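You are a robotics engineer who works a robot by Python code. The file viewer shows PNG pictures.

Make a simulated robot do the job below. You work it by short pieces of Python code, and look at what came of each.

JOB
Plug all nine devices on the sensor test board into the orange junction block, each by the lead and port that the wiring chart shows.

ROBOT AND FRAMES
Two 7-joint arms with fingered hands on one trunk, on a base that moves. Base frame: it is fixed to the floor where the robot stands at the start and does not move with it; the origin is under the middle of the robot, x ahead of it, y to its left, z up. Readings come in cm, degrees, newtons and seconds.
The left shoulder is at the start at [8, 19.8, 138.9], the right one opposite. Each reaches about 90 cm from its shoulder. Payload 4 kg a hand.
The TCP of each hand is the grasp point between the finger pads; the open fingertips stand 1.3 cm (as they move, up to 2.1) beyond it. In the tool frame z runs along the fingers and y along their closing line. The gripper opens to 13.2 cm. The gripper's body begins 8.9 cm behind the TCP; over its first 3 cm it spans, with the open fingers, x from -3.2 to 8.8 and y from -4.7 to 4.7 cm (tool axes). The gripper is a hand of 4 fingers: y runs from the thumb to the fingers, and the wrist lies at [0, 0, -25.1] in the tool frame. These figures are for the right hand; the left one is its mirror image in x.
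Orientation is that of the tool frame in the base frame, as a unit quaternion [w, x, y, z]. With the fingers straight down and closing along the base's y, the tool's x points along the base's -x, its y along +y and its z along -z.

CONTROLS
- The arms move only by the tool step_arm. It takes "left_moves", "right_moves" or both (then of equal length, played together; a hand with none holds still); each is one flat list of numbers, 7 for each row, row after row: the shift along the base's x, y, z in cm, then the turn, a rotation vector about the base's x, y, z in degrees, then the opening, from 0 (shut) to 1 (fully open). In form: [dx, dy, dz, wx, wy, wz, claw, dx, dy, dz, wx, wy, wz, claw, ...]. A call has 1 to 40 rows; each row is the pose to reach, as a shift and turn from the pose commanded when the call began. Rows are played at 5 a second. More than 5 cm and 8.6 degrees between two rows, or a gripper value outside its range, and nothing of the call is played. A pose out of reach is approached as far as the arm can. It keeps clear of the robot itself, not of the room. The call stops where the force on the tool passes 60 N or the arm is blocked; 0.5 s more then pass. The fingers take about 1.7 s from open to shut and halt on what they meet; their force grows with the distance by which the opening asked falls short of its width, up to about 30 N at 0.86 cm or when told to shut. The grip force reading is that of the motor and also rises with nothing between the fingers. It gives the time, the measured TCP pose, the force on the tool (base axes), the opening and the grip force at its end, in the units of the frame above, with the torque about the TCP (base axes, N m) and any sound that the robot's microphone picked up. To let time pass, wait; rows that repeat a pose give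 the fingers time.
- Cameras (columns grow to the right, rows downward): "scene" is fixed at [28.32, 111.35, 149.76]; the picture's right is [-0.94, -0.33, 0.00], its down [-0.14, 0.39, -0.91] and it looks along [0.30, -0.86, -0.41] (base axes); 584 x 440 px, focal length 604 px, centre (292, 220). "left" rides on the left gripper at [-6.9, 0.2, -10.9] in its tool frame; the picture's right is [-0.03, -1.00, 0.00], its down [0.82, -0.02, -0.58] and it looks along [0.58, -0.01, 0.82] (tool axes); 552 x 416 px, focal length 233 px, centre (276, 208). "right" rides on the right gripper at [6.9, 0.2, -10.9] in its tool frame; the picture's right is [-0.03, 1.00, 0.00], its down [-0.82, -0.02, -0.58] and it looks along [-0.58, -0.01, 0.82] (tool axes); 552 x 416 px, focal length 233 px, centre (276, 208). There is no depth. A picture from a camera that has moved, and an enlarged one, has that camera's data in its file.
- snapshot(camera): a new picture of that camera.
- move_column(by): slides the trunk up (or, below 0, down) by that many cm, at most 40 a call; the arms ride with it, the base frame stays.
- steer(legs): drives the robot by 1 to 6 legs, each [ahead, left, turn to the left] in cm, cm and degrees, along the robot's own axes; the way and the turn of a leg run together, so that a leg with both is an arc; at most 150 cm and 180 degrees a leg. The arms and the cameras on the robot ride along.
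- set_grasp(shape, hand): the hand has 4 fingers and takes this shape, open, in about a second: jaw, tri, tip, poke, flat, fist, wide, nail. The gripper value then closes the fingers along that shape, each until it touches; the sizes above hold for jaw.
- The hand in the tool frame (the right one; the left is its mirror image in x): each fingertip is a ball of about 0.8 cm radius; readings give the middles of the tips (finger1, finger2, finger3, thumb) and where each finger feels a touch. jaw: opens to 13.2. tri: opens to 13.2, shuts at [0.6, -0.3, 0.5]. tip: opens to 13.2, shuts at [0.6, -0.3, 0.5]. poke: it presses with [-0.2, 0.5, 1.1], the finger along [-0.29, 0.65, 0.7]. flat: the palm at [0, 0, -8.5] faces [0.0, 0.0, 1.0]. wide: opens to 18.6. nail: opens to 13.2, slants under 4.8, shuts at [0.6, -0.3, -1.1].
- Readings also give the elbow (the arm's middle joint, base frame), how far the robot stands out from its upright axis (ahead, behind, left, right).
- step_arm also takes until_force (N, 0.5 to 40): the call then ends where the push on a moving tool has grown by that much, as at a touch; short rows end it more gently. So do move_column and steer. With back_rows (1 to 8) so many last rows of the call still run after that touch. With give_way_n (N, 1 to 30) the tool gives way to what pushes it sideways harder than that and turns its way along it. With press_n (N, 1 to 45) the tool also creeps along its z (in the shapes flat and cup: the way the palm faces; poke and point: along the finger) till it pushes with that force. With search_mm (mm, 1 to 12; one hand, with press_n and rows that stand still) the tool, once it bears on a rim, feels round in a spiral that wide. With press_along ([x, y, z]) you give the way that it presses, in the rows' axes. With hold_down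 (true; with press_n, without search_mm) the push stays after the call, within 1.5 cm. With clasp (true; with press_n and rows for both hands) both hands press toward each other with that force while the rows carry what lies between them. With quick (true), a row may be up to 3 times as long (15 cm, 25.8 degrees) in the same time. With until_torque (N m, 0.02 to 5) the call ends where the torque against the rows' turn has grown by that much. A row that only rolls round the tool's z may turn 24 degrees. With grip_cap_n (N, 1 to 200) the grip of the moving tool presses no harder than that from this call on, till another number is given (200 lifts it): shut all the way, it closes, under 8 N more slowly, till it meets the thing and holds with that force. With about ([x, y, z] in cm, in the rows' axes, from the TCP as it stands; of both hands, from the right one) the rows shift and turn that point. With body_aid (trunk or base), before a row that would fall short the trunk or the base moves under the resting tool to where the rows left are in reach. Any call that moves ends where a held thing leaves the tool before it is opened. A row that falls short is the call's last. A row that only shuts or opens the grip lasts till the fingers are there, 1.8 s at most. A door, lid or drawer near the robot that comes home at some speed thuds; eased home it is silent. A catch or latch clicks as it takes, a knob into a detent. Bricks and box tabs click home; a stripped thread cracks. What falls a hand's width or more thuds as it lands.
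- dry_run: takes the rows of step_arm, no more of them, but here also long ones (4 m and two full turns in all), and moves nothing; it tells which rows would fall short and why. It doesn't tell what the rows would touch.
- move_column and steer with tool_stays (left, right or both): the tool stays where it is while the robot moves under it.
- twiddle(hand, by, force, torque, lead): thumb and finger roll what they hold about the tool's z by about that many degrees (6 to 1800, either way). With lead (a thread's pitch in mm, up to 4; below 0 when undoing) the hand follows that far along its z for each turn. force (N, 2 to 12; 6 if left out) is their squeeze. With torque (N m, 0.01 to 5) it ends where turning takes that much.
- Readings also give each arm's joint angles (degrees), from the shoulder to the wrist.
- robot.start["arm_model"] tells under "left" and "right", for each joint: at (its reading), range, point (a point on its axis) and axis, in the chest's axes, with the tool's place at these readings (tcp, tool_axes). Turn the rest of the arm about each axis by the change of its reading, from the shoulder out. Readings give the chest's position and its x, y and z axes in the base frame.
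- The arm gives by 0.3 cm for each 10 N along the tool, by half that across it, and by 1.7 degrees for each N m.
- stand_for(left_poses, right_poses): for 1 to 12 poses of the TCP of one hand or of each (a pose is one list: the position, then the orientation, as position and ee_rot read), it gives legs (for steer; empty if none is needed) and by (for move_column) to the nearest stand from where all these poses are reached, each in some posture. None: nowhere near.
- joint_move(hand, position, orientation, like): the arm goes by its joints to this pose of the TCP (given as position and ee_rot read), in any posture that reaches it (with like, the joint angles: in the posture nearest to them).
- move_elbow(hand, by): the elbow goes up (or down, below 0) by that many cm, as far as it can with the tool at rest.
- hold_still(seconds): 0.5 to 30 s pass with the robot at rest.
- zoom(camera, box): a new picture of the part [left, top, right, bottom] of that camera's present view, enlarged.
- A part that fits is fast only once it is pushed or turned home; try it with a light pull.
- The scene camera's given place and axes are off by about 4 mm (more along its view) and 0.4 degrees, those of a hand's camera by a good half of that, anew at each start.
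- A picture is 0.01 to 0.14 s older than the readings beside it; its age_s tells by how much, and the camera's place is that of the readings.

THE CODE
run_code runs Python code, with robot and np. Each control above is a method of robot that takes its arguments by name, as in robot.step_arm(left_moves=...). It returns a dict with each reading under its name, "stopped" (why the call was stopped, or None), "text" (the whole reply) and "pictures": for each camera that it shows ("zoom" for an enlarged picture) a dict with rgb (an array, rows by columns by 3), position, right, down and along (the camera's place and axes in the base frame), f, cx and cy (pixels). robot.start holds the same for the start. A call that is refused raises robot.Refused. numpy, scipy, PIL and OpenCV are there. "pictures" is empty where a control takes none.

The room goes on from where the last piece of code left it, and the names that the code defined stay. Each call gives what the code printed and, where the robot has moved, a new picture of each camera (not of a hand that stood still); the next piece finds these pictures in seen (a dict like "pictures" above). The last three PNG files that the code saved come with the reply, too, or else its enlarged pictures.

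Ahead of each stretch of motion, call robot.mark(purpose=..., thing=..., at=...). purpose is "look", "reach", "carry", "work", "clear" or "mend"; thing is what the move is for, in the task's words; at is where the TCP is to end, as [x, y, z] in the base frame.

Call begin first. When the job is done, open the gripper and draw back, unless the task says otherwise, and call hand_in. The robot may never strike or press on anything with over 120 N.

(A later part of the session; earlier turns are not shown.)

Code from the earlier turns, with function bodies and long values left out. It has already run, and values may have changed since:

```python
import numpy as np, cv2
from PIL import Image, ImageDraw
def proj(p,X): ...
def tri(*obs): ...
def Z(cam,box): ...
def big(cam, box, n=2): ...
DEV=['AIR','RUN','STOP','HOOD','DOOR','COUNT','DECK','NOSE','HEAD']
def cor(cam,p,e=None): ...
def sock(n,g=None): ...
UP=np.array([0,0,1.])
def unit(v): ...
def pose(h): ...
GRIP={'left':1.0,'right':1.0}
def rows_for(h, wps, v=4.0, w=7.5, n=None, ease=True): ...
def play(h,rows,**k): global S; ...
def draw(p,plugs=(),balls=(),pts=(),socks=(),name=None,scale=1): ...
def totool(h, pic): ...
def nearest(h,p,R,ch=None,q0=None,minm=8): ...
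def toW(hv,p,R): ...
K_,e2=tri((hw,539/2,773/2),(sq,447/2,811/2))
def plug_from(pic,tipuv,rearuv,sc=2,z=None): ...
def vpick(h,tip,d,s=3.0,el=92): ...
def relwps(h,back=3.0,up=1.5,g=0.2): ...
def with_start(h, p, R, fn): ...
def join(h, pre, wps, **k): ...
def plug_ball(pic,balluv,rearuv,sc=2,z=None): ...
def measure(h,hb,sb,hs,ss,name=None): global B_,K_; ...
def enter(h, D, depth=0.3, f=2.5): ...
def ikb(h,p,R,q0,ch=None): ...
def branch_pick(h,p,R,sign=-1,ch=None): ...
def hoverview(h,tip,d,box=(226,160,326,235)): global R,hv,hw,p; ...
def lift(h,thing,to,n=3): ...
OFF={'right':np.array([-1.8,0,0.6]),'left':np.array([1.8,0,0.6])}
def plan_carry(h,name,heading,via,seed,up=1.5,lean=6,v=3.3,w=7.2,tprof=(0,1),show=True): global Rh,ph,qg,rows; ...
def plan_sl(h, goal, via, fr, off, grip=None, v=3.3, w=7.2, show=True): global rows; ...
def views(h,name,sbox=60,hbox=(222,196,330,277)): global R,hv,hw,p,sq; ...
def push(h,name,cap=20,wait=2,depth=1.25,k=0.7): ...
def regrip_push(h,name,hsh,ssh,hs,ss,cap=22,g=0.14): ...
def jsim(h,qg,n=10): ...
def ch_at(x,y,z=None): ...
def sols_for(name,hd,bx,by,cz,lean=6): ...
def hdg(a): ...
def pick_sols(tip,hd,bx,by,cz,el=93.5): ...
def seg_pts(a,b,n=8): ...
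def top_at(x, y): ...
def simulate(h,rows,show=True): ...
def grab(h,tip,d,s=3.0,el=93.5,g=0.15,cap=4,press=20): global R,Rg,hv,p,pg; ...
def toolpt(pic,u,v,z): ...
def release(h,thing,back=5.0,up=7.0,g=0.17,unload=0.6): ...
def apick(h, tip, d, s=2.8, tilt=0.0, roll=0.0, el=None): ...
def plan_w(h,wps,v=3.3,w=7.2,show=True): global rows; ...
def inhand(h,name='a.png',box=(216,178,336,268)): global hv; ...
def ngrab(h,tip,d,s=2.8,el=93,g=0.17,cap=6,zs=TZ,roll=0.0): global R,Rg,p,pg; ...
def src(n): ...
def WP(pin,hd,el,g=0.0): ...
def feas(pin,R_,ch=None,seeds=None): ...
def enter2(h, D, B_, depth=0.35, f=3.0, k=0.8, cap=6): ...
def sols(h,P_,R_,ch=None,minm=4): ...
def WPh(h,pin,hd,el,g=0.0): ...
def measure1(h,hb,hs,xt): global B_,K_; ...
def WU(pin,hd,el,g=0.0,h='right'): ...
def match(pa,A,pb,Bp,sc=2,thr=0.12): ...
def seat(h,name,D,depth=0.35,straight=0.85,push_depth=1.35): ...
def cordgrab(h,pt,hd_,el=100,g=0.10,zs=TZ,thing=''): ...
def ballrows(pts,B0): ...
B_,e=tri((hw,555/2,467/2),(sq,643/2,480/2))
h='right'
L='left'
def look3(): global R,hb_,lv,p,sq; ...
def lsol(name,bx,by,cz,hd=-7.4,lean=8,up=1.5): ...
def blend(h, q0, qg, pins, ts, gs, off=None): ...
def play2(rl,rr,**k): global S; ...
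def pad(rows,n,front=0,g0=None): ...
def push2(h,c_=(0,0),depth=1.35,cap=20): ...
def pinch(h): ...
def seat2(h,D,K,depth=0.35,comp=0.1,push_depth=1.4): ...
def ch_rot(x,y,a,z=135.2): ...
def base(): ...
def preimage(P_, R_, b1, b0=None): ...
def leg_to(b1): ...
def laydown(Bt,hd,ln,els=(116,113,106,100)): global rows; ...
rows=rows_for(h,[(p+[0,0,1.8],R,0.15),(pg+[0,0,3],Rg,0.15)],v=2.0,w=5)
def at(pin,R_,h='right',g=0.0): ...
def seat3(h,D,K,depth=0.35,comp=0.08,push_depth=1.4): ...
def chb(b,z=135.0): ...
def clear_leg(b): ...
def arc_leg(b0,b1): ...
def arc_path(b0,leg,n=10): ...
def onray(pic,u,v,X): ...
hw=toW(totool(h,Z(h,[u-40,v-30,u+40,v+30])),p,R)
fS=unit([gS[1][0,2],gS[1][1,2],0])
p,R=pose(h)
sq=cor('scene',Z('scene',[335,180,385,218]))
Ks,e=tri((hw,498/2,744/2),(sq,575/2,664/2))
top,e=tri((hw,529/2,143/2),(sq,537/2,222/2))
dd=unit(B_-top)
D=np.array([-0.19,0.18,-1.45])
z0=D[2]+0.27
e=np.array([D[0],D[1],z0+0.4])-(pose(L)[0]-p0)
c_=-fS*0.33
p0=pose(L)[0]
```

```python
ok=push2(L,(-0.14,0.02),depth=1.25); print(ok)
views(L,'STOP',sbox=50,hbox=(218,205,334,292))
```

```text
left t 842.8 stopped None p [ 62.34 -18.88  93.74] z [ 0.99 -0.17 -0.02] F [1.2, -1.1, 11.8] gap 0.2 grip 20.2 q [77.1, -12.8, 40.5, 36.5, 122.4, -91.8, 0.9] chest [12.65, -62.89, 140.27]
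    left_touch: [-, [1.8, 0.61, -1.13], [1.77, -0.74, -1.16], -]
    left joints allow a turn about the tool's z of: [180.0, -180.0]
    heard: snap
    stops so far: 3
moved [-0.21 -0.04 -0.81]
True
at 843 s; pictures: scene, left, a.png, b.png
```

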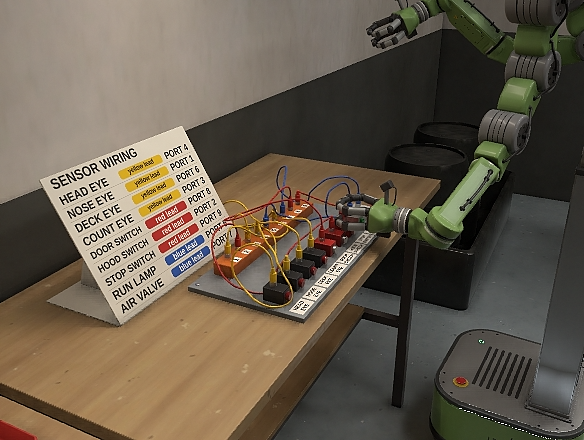

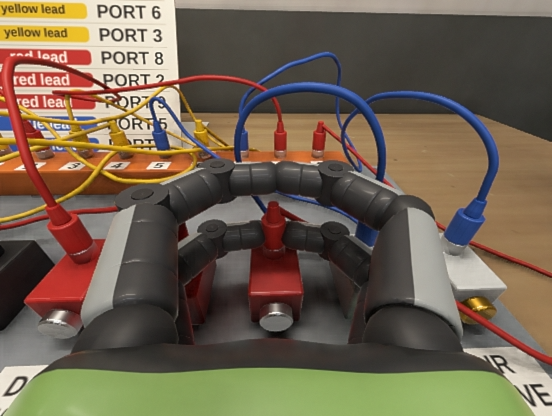

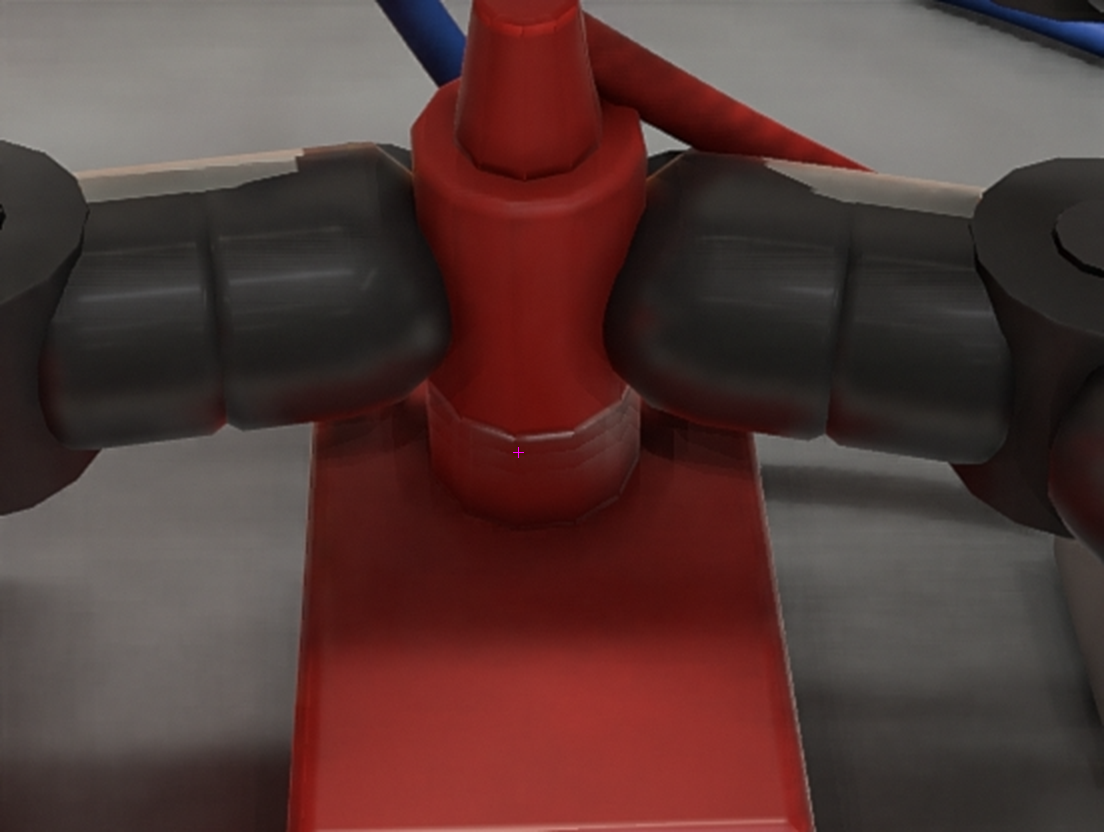

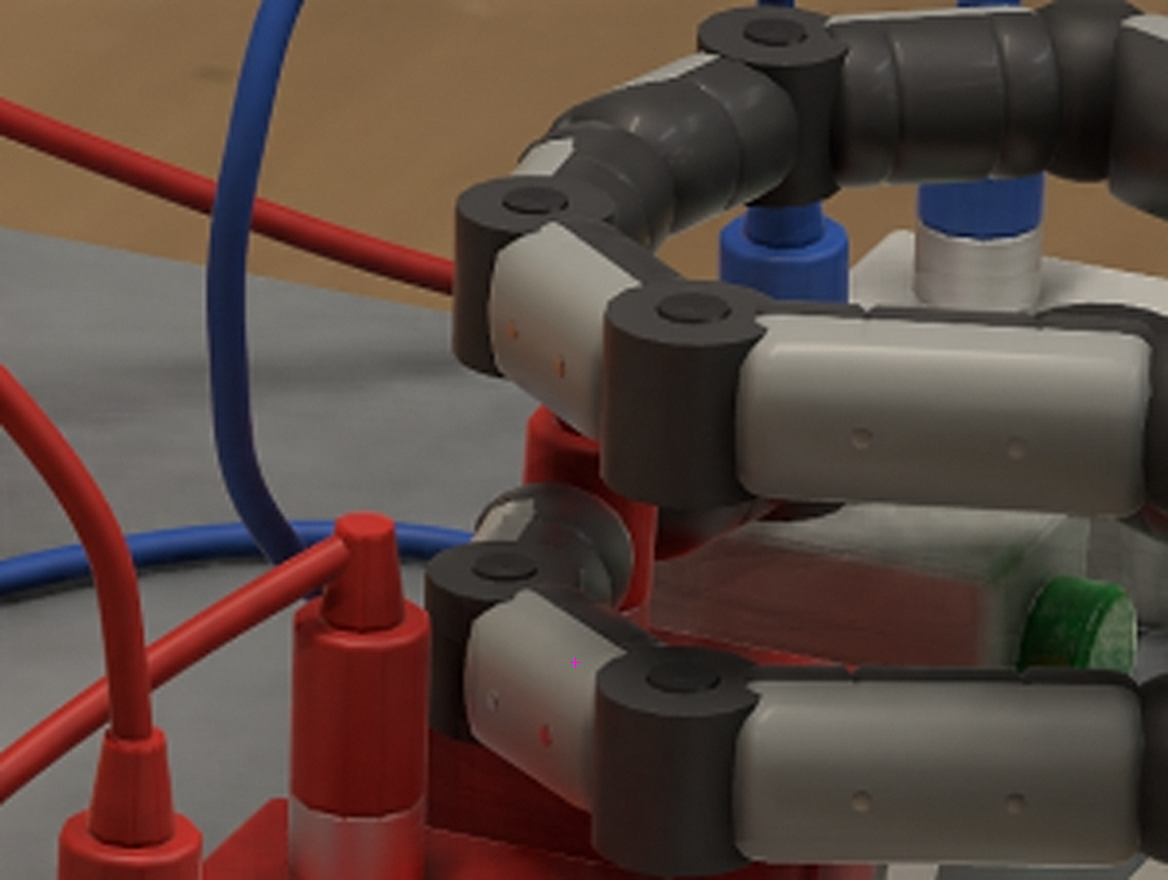

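```python
pl_,Rl=pose(L); fl=unit([Rl[0,2],Rl[1,2],0]); pin0=pl_+Rl@OFF[L]
w1=[at(pin0+[0,0,0.55],Rl,L,0.14),at(pin0-fl*1.5+[0,0,0.9],Rl,L,0.14),at(pin0-fl*3.8+[0,0,2.0],Rl,L,0.14),WPh(L,pin0-fl*5.2+[0,0,6],-14,4,0.16)]
robot.mark(purpose='clear',thing='red plug in the STOP SWITCH',at=[55,-8,112])
r1=rows_for(L,w1,v=1.5,w=5,ease=False); print(simulate(L,r1,False))
play(L,np.vstack([[[0,0,0.55,0,0,0,0.14]],r1]))
sb=cor('scene',big('scene',[265,150,410,260],2)); draw(sb,name='b.png')
```

```text
True
left t 844.9 stopped None p [ 57.2  -18.05  99.35] z [ 0.97 -0.24 -0.07] F [0.3, 0.8, 0.3] gap 1.98 grip 0.0 q [86.0, -22.6, 52.9, 45.6, 120.1, -106.7, 20.2] chest [12.72, -62.66, 140.32]
    left joints allow a turn about the tool's z of: [200.0, -160.0]
    stops so far: 3
at 845 s; pictures: scene, left, b.png
```

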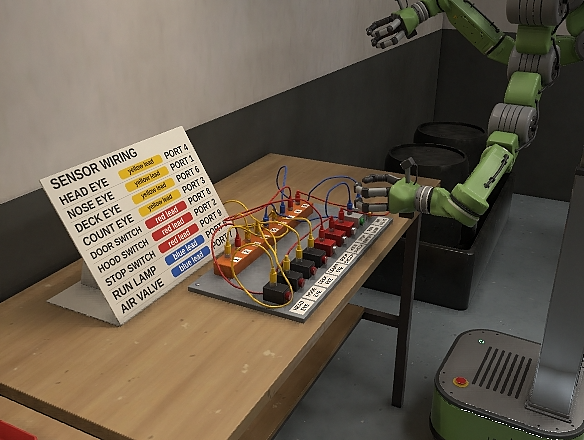

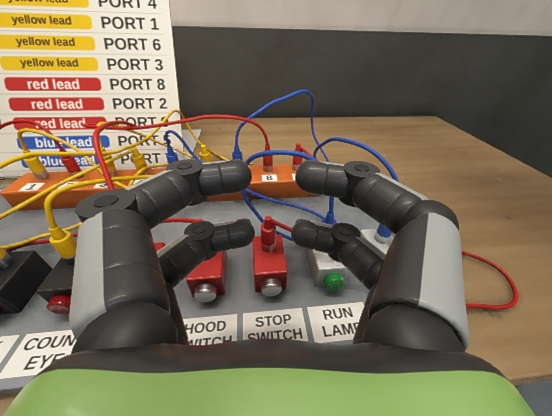

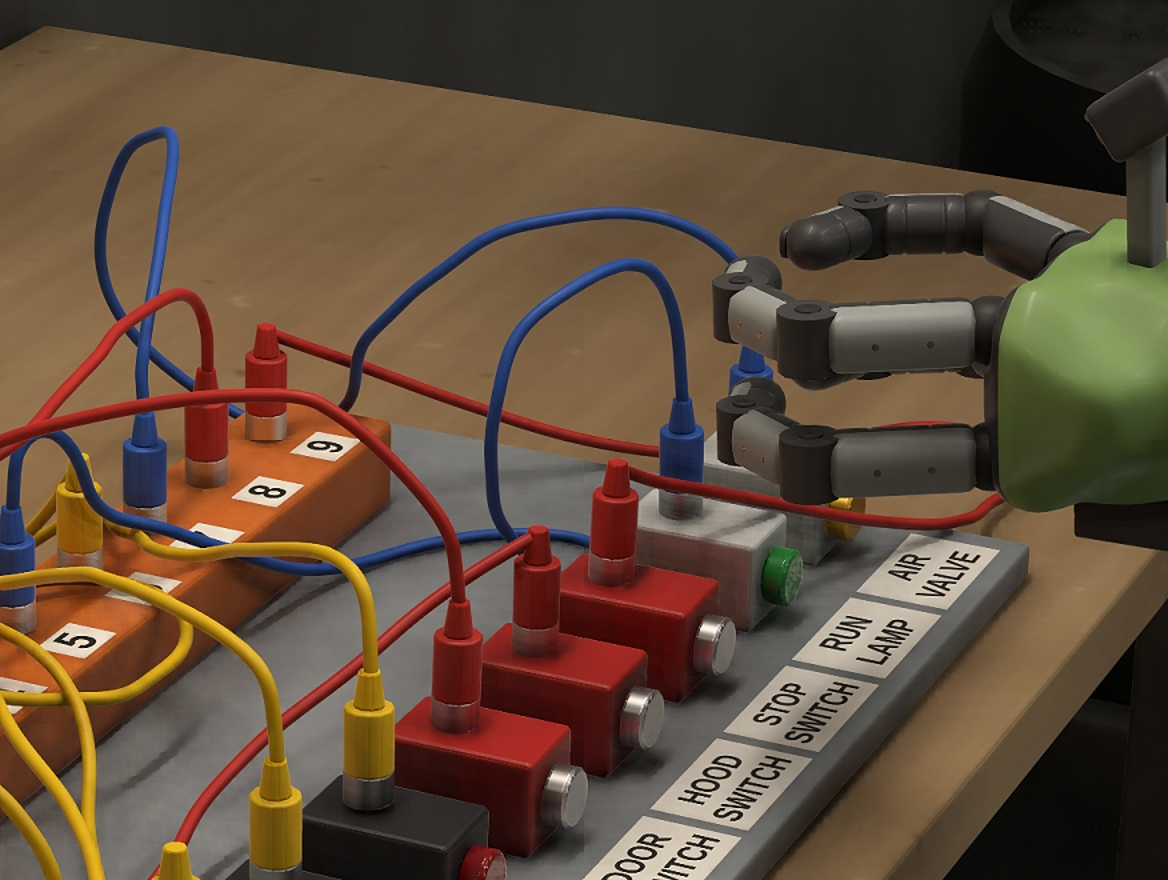

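```python
wps=[WPh(L,(54.5,-14,104),-14,6,0.4),WPh(L,(52.5,-5,112),-10,10,1.0)]
ok=plan_w(L,wps,v=2.4); rl=rows.copy()
rr=np.c_[np.zeros((len(rl),6)),np.linspace(GRIP[h],1.0,len(rl))]
print(ok)
if ok:
    robot.mark(purpose='clear',thing='sensor test board',at=list(map(float,wps[-1][0])))
    play2(rl,rr)
    pl_,Rl=pose(L); lb=toW(totool(L,big(L,[90,110,470,396],3)),pl_,Rl); draw(lb,name='a.png')
    sb=cor('scene',big('scene',[190,160,400,330],3)); draw(sb,name='b.png')
```

```text
3 [ 56.2 -15.6 103.8] wrist [ 32. -10. 106.] elb [ 25. -39. 113.] [  88  -23   59   48  120 -111   29] 
6 [ 55.  -11.3 109. ] wrist [ 31.  -6. 112.] elb [ 26. -36. 115.] [  91  -19   64   48  120 -114   39] 
9 [ 54.   -6.1 113.1] wrist [ 30.  -2. 117.] elb [ 26. -32. 117.] [  94  -11   65   44  119 -116   45] 
10 [ 53.9  -5.2 113.6] wrist [ 30.  -1. 118.] elb [ 26. -31. 117.] [  94   -9   65   43  119 -116   46] 
10 rows every row is in reach
True
left t 847.9 stopped None p [ 54.04  -5.27 113.38] z [ 0.97 -0.18 -0.17] F [-0.7, 0.5, 0.8] gap 13.2 grip 0.1 q [93.9, -8.1, 63.5, 42.7, 119.2, -116.0, 45.8] chest [12.7, -62.65, 140.27]
    left joints allow a turn about the tool's z of: [230.0, -140.0]
    right joints allow a turn about the tool's z of: [80.0, -280.0]
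    stops so far: 3
right t 847.9 stopped None p [ 67.87 -71.38 126.07] z [ 0.75  0.47 -0.47] F [0.3, 0.5, -0.4] gap 13.18 grip 0.0 q [-11.5, -36.9, 96.3, 69.6, 54.2, -86.9, 90.1] chest [12.7, -62.65, 140.27]
    left joints allow a turn about the tool's z of: [230.0, -140.0]
    right joints allow a turn about the tool's z of: [80.0, -280.0]
    stops so far: 3
at 848 s; pictures: scene, right, left, a.png, b.png
```

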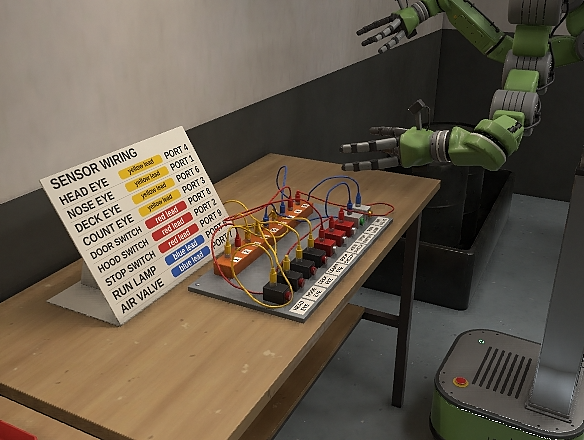

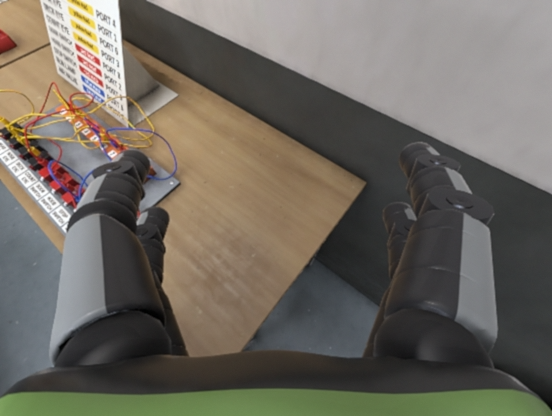

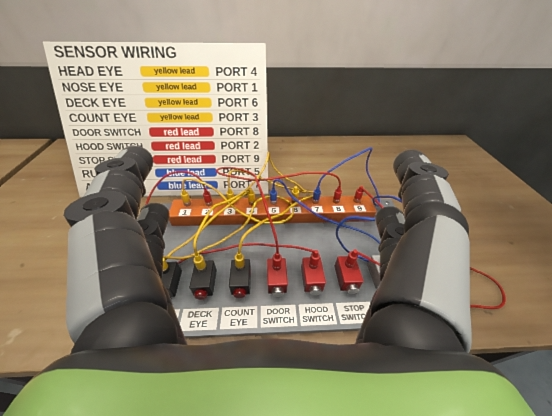

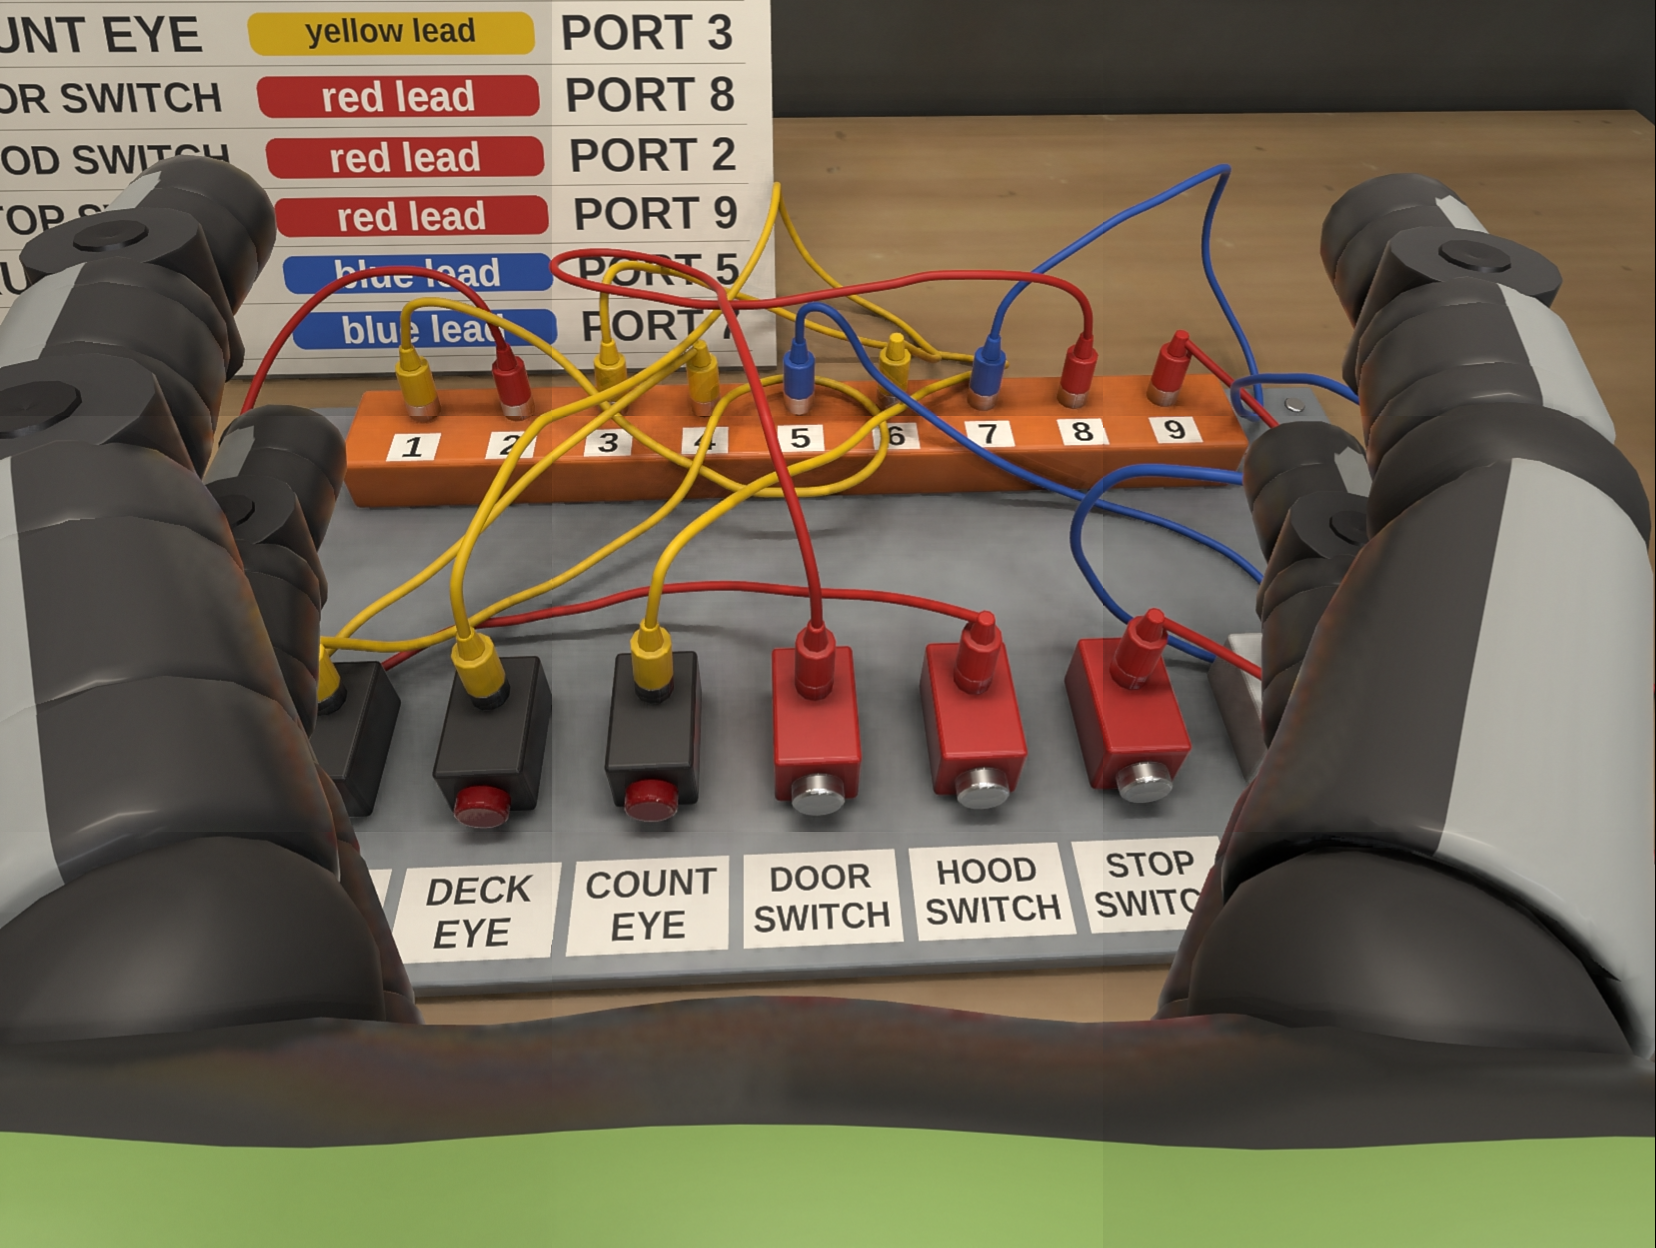

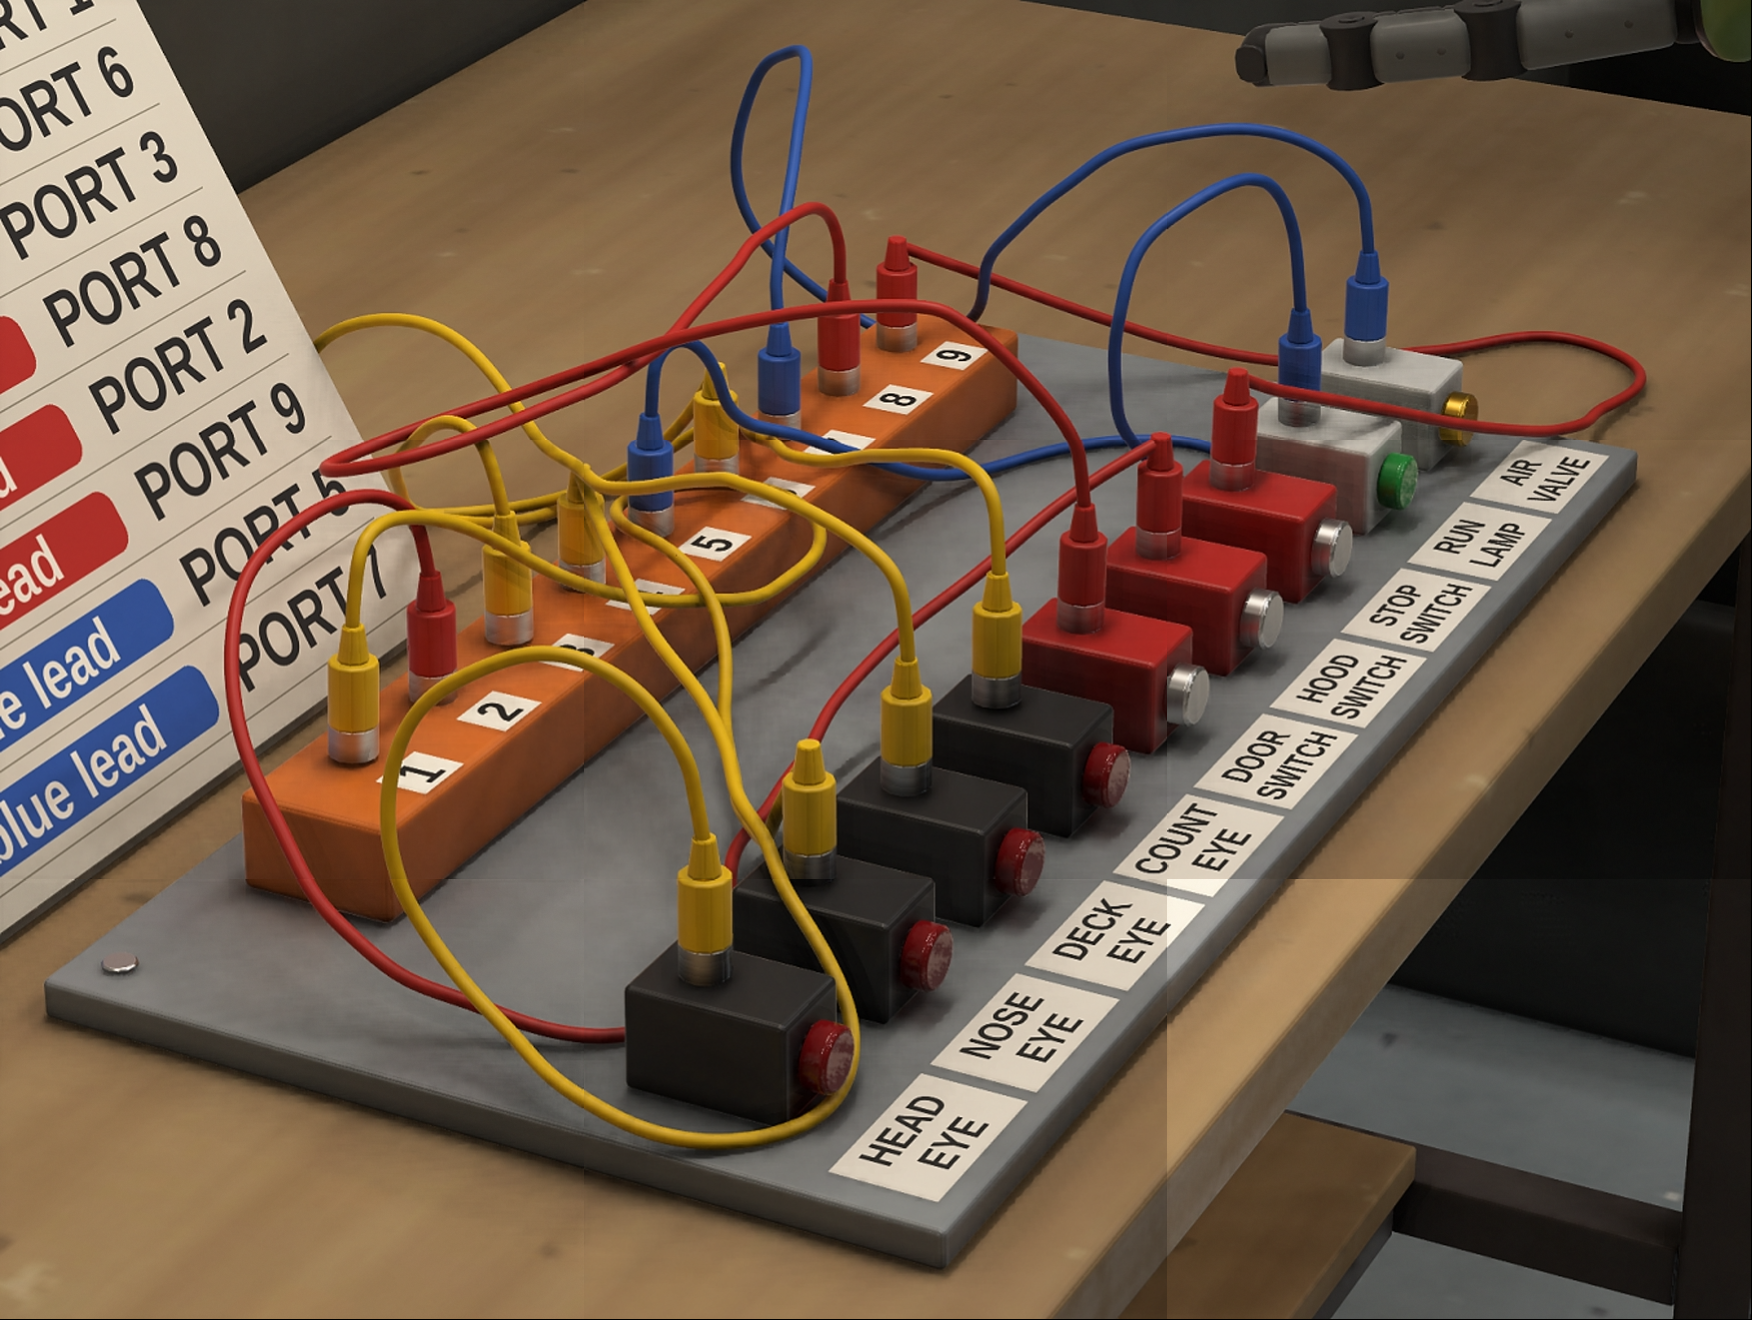

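```python
s0_=cor('scene',seen['scene']); names=list(range(1,10))+list(DEV); tiles_=[]
for n in names:
    u,v=proj(s0_,sock(n)+[0,0,1.7]); z=cor('scene',Z('scene',[u-22,v-16.6,u+22,v+16.6]))
    I=draw(z,plugs=[(sock(n)-UP*1.0,-UP)]); uu,vv=proj(z,sock(n)+[0,0,1.7])
    I=I.crop((int(uu-90),int(vv-170),int(uu+90),int(vv+170))); ImageDraw.Draw(I).text((4,4),str(n),fill='white'); tiles_.append(I)
M=Image.new('RGB',(180*9,340*2))
for i,I in enumerate(tiles_): M.paste(I,(180*(i%9),340*(i//9)))
M.save('b.png')
lf=toW(totool(L,seen['left']),pl_,Rl); tiles_=[]
for n in range(1,10):
    u,v=proj(lf,sock(n)+[0,0,1.5]); z=toW(totool(L,Z(L,[u-22,v-16.6,u+22,v+16.6])),pl_,Rl); uu,vv=proj(z,sock(n)+[0,0,1.5])
    I=Image.fromarray(z['rgb']).crop((int(uu-90),int(vv-170),int(uu+90),int(vv+170))); ImageDraw.Draw(I).text((4,4),str(n),fill='white'); tiles_.append(I)
M=Image.new('RGB',(180*9,340))
for i,I in enumerate(tiles_): M.paste(I,(180*i,0))
M.save('a.png')
Image.fromarray(np.hstack([robot.start['pictures']['scene']['rgb'],seen['scene']['rgb']])).save('c.png')
```

```text
at 848 s; pictures: b.png, a.png, c.png
```

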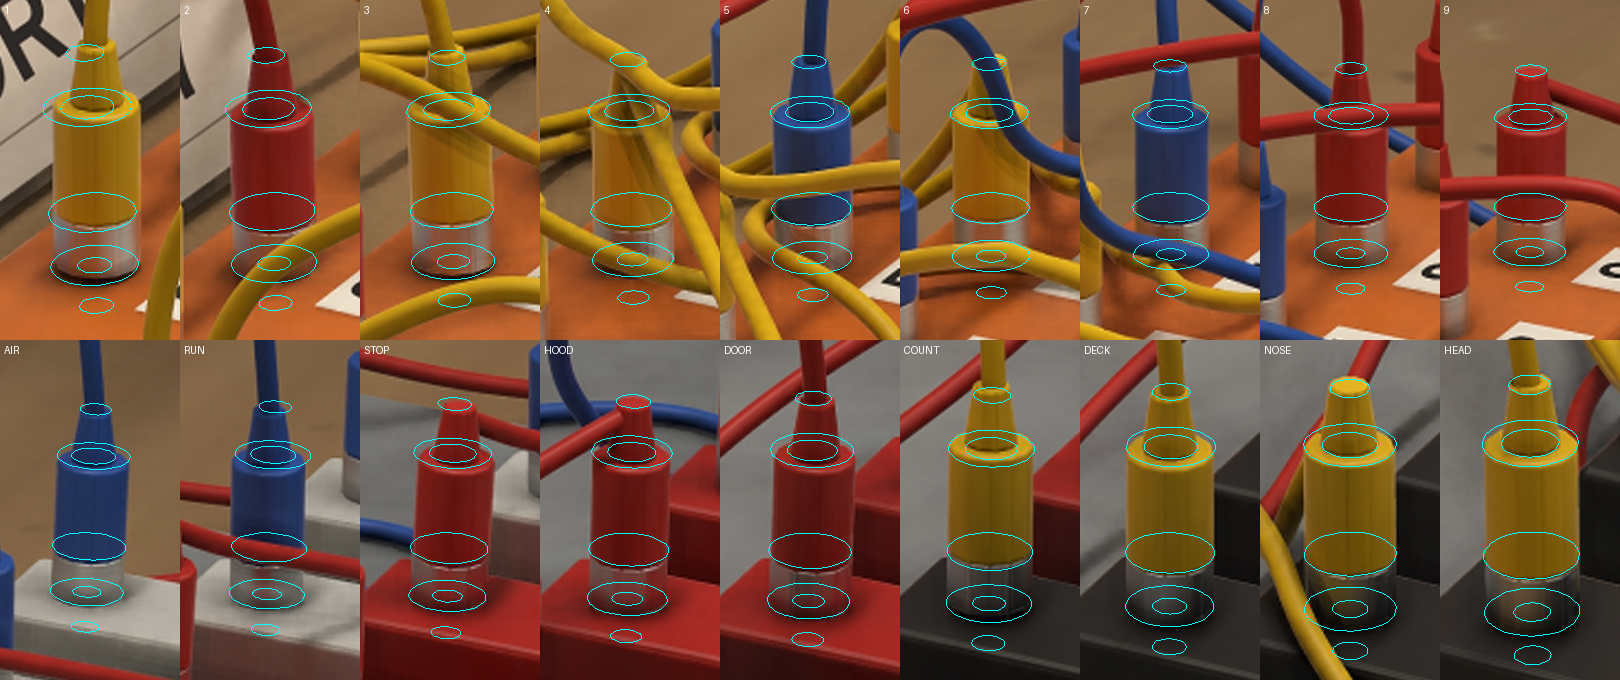

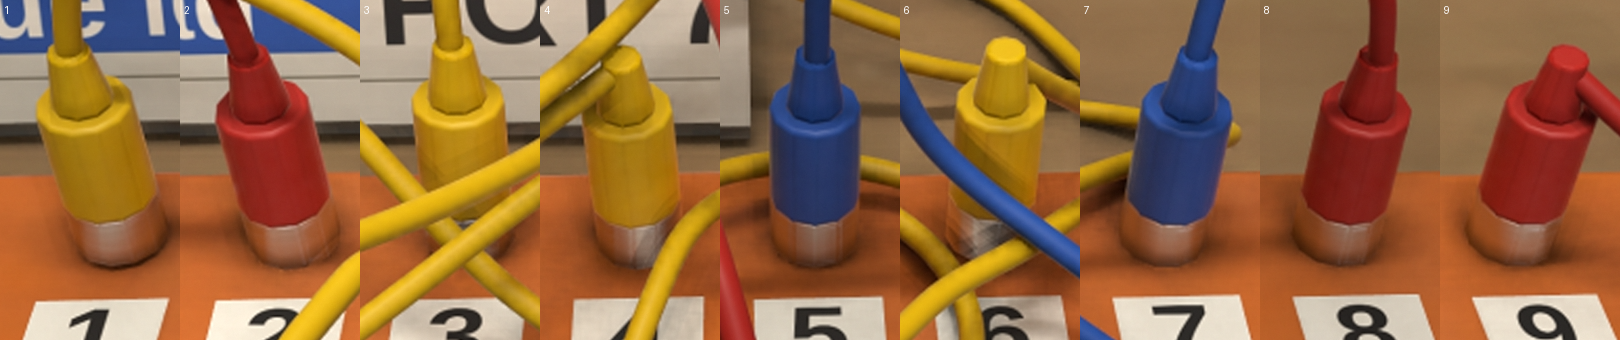

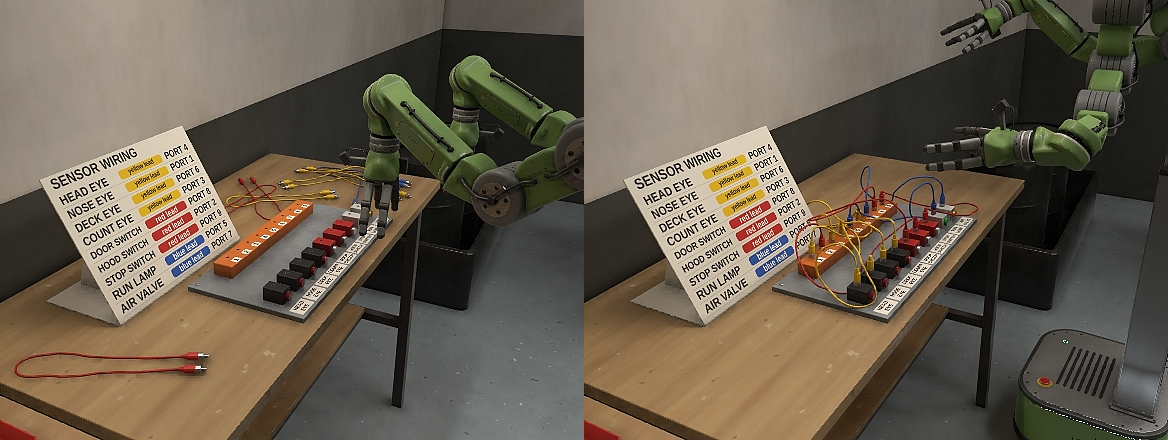

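```python
def foot(cam,n,w=9):
    if cam=='scene':
        u,v=proj(s0_,sock(n)+[0,0,0.6]); z=cor('scene',Z('scene',[u-w,v-w*.753,u+w,v+w*.753]))
    else:
        P_,R_=pose(cam); f0=toW(totool(cam,seen[cam]),P_,R_); u,v=proj(f0,sock(n)+[0,0,0.6]); z=toW(totool(cam,Z(cam,[u-w,v-w*.753,u+w,v+w*.753])),P_,R_)
    uu,vv=proj(z,sock(n)+[0,0,0.6]); k=z['f']*1.5/np.linalg.norm(sock(n)-z['position'])
    I=Image.fromarray(z['rgb']).crop((int(uu-k),int(vv-k),int(uu+k),int(vv+k))).resize((270,270),Image.LANCZOS); ImageDraw.Draw(I).text((4,4),cam+' '+str(n),fill='white'); return I
ns=[1,2,3,8,'COUNT','DECK']
M=Image.new('RGB',(270*6,270*3))
for j,cam in enumerate(('scene','left','right')):
    for i,n in enumerate(ns):
        try: M.paste(foot(cam,n,w=12 if cam!='left' else 16),(270*i,270*j))
        except Exception as e: print(cam,n,e)
M.save('b.png')
```

```text
at 848 s; pictures: b.png
```

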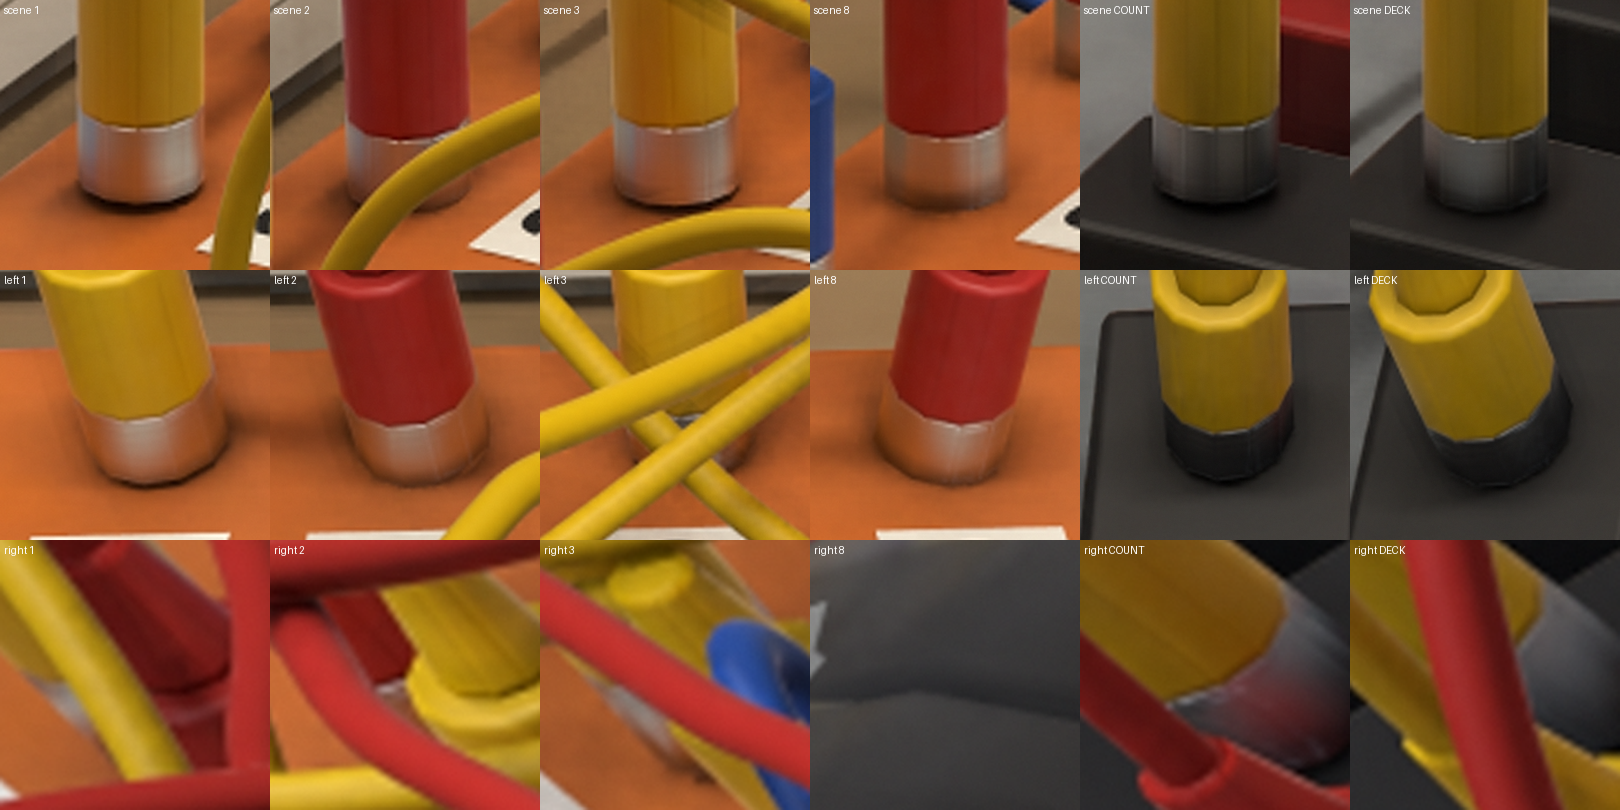

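```python
def crop_at(cam,X,w):
    if cam=='scene':
        u,v=proj(s0_,X); return cor('scene',Z('scene',[u-w,v-w*.753,u+w,v+w*.753]))
    P_,R_=pose(cam); f0=toW(totool(cam,robot.snapshot(camera=cam)['pictures'][cam]),P_,R_); u,v=proj(f0,X)
    u=min(max(u,w),552-w); v=min(max(v,w*.753),416-w*.753)
    return toW(totool(cam,Z(cam,[u-w,v-w*.753,u+w,v+w*.753])),P_,R_)
Xc=(sock(1)+sock(3))/2+[0,0,5]
za=crop_at('left',Xc,50); zb=crop_at('scene',Xc,42)
tops=[sock(n)+[0,0,3.9] for n in (1,3)]
draw(za,pts=tops,name='a.png',scale=2); draw(zb,pts=tops,name='b.png',scale=2)
zc=crop_at('right',Xc,45); draw(zc,pts=tops,name='c.png',scale=2)
print(tops,sock('COUNT'))
```

```text
[array([79.15,  7.38, 94.12]), array([78.07, -0.93, 94.12])] [63.56 -1.76 90.22]
at 848 s; pictures: a.png, b.png, c.png
```

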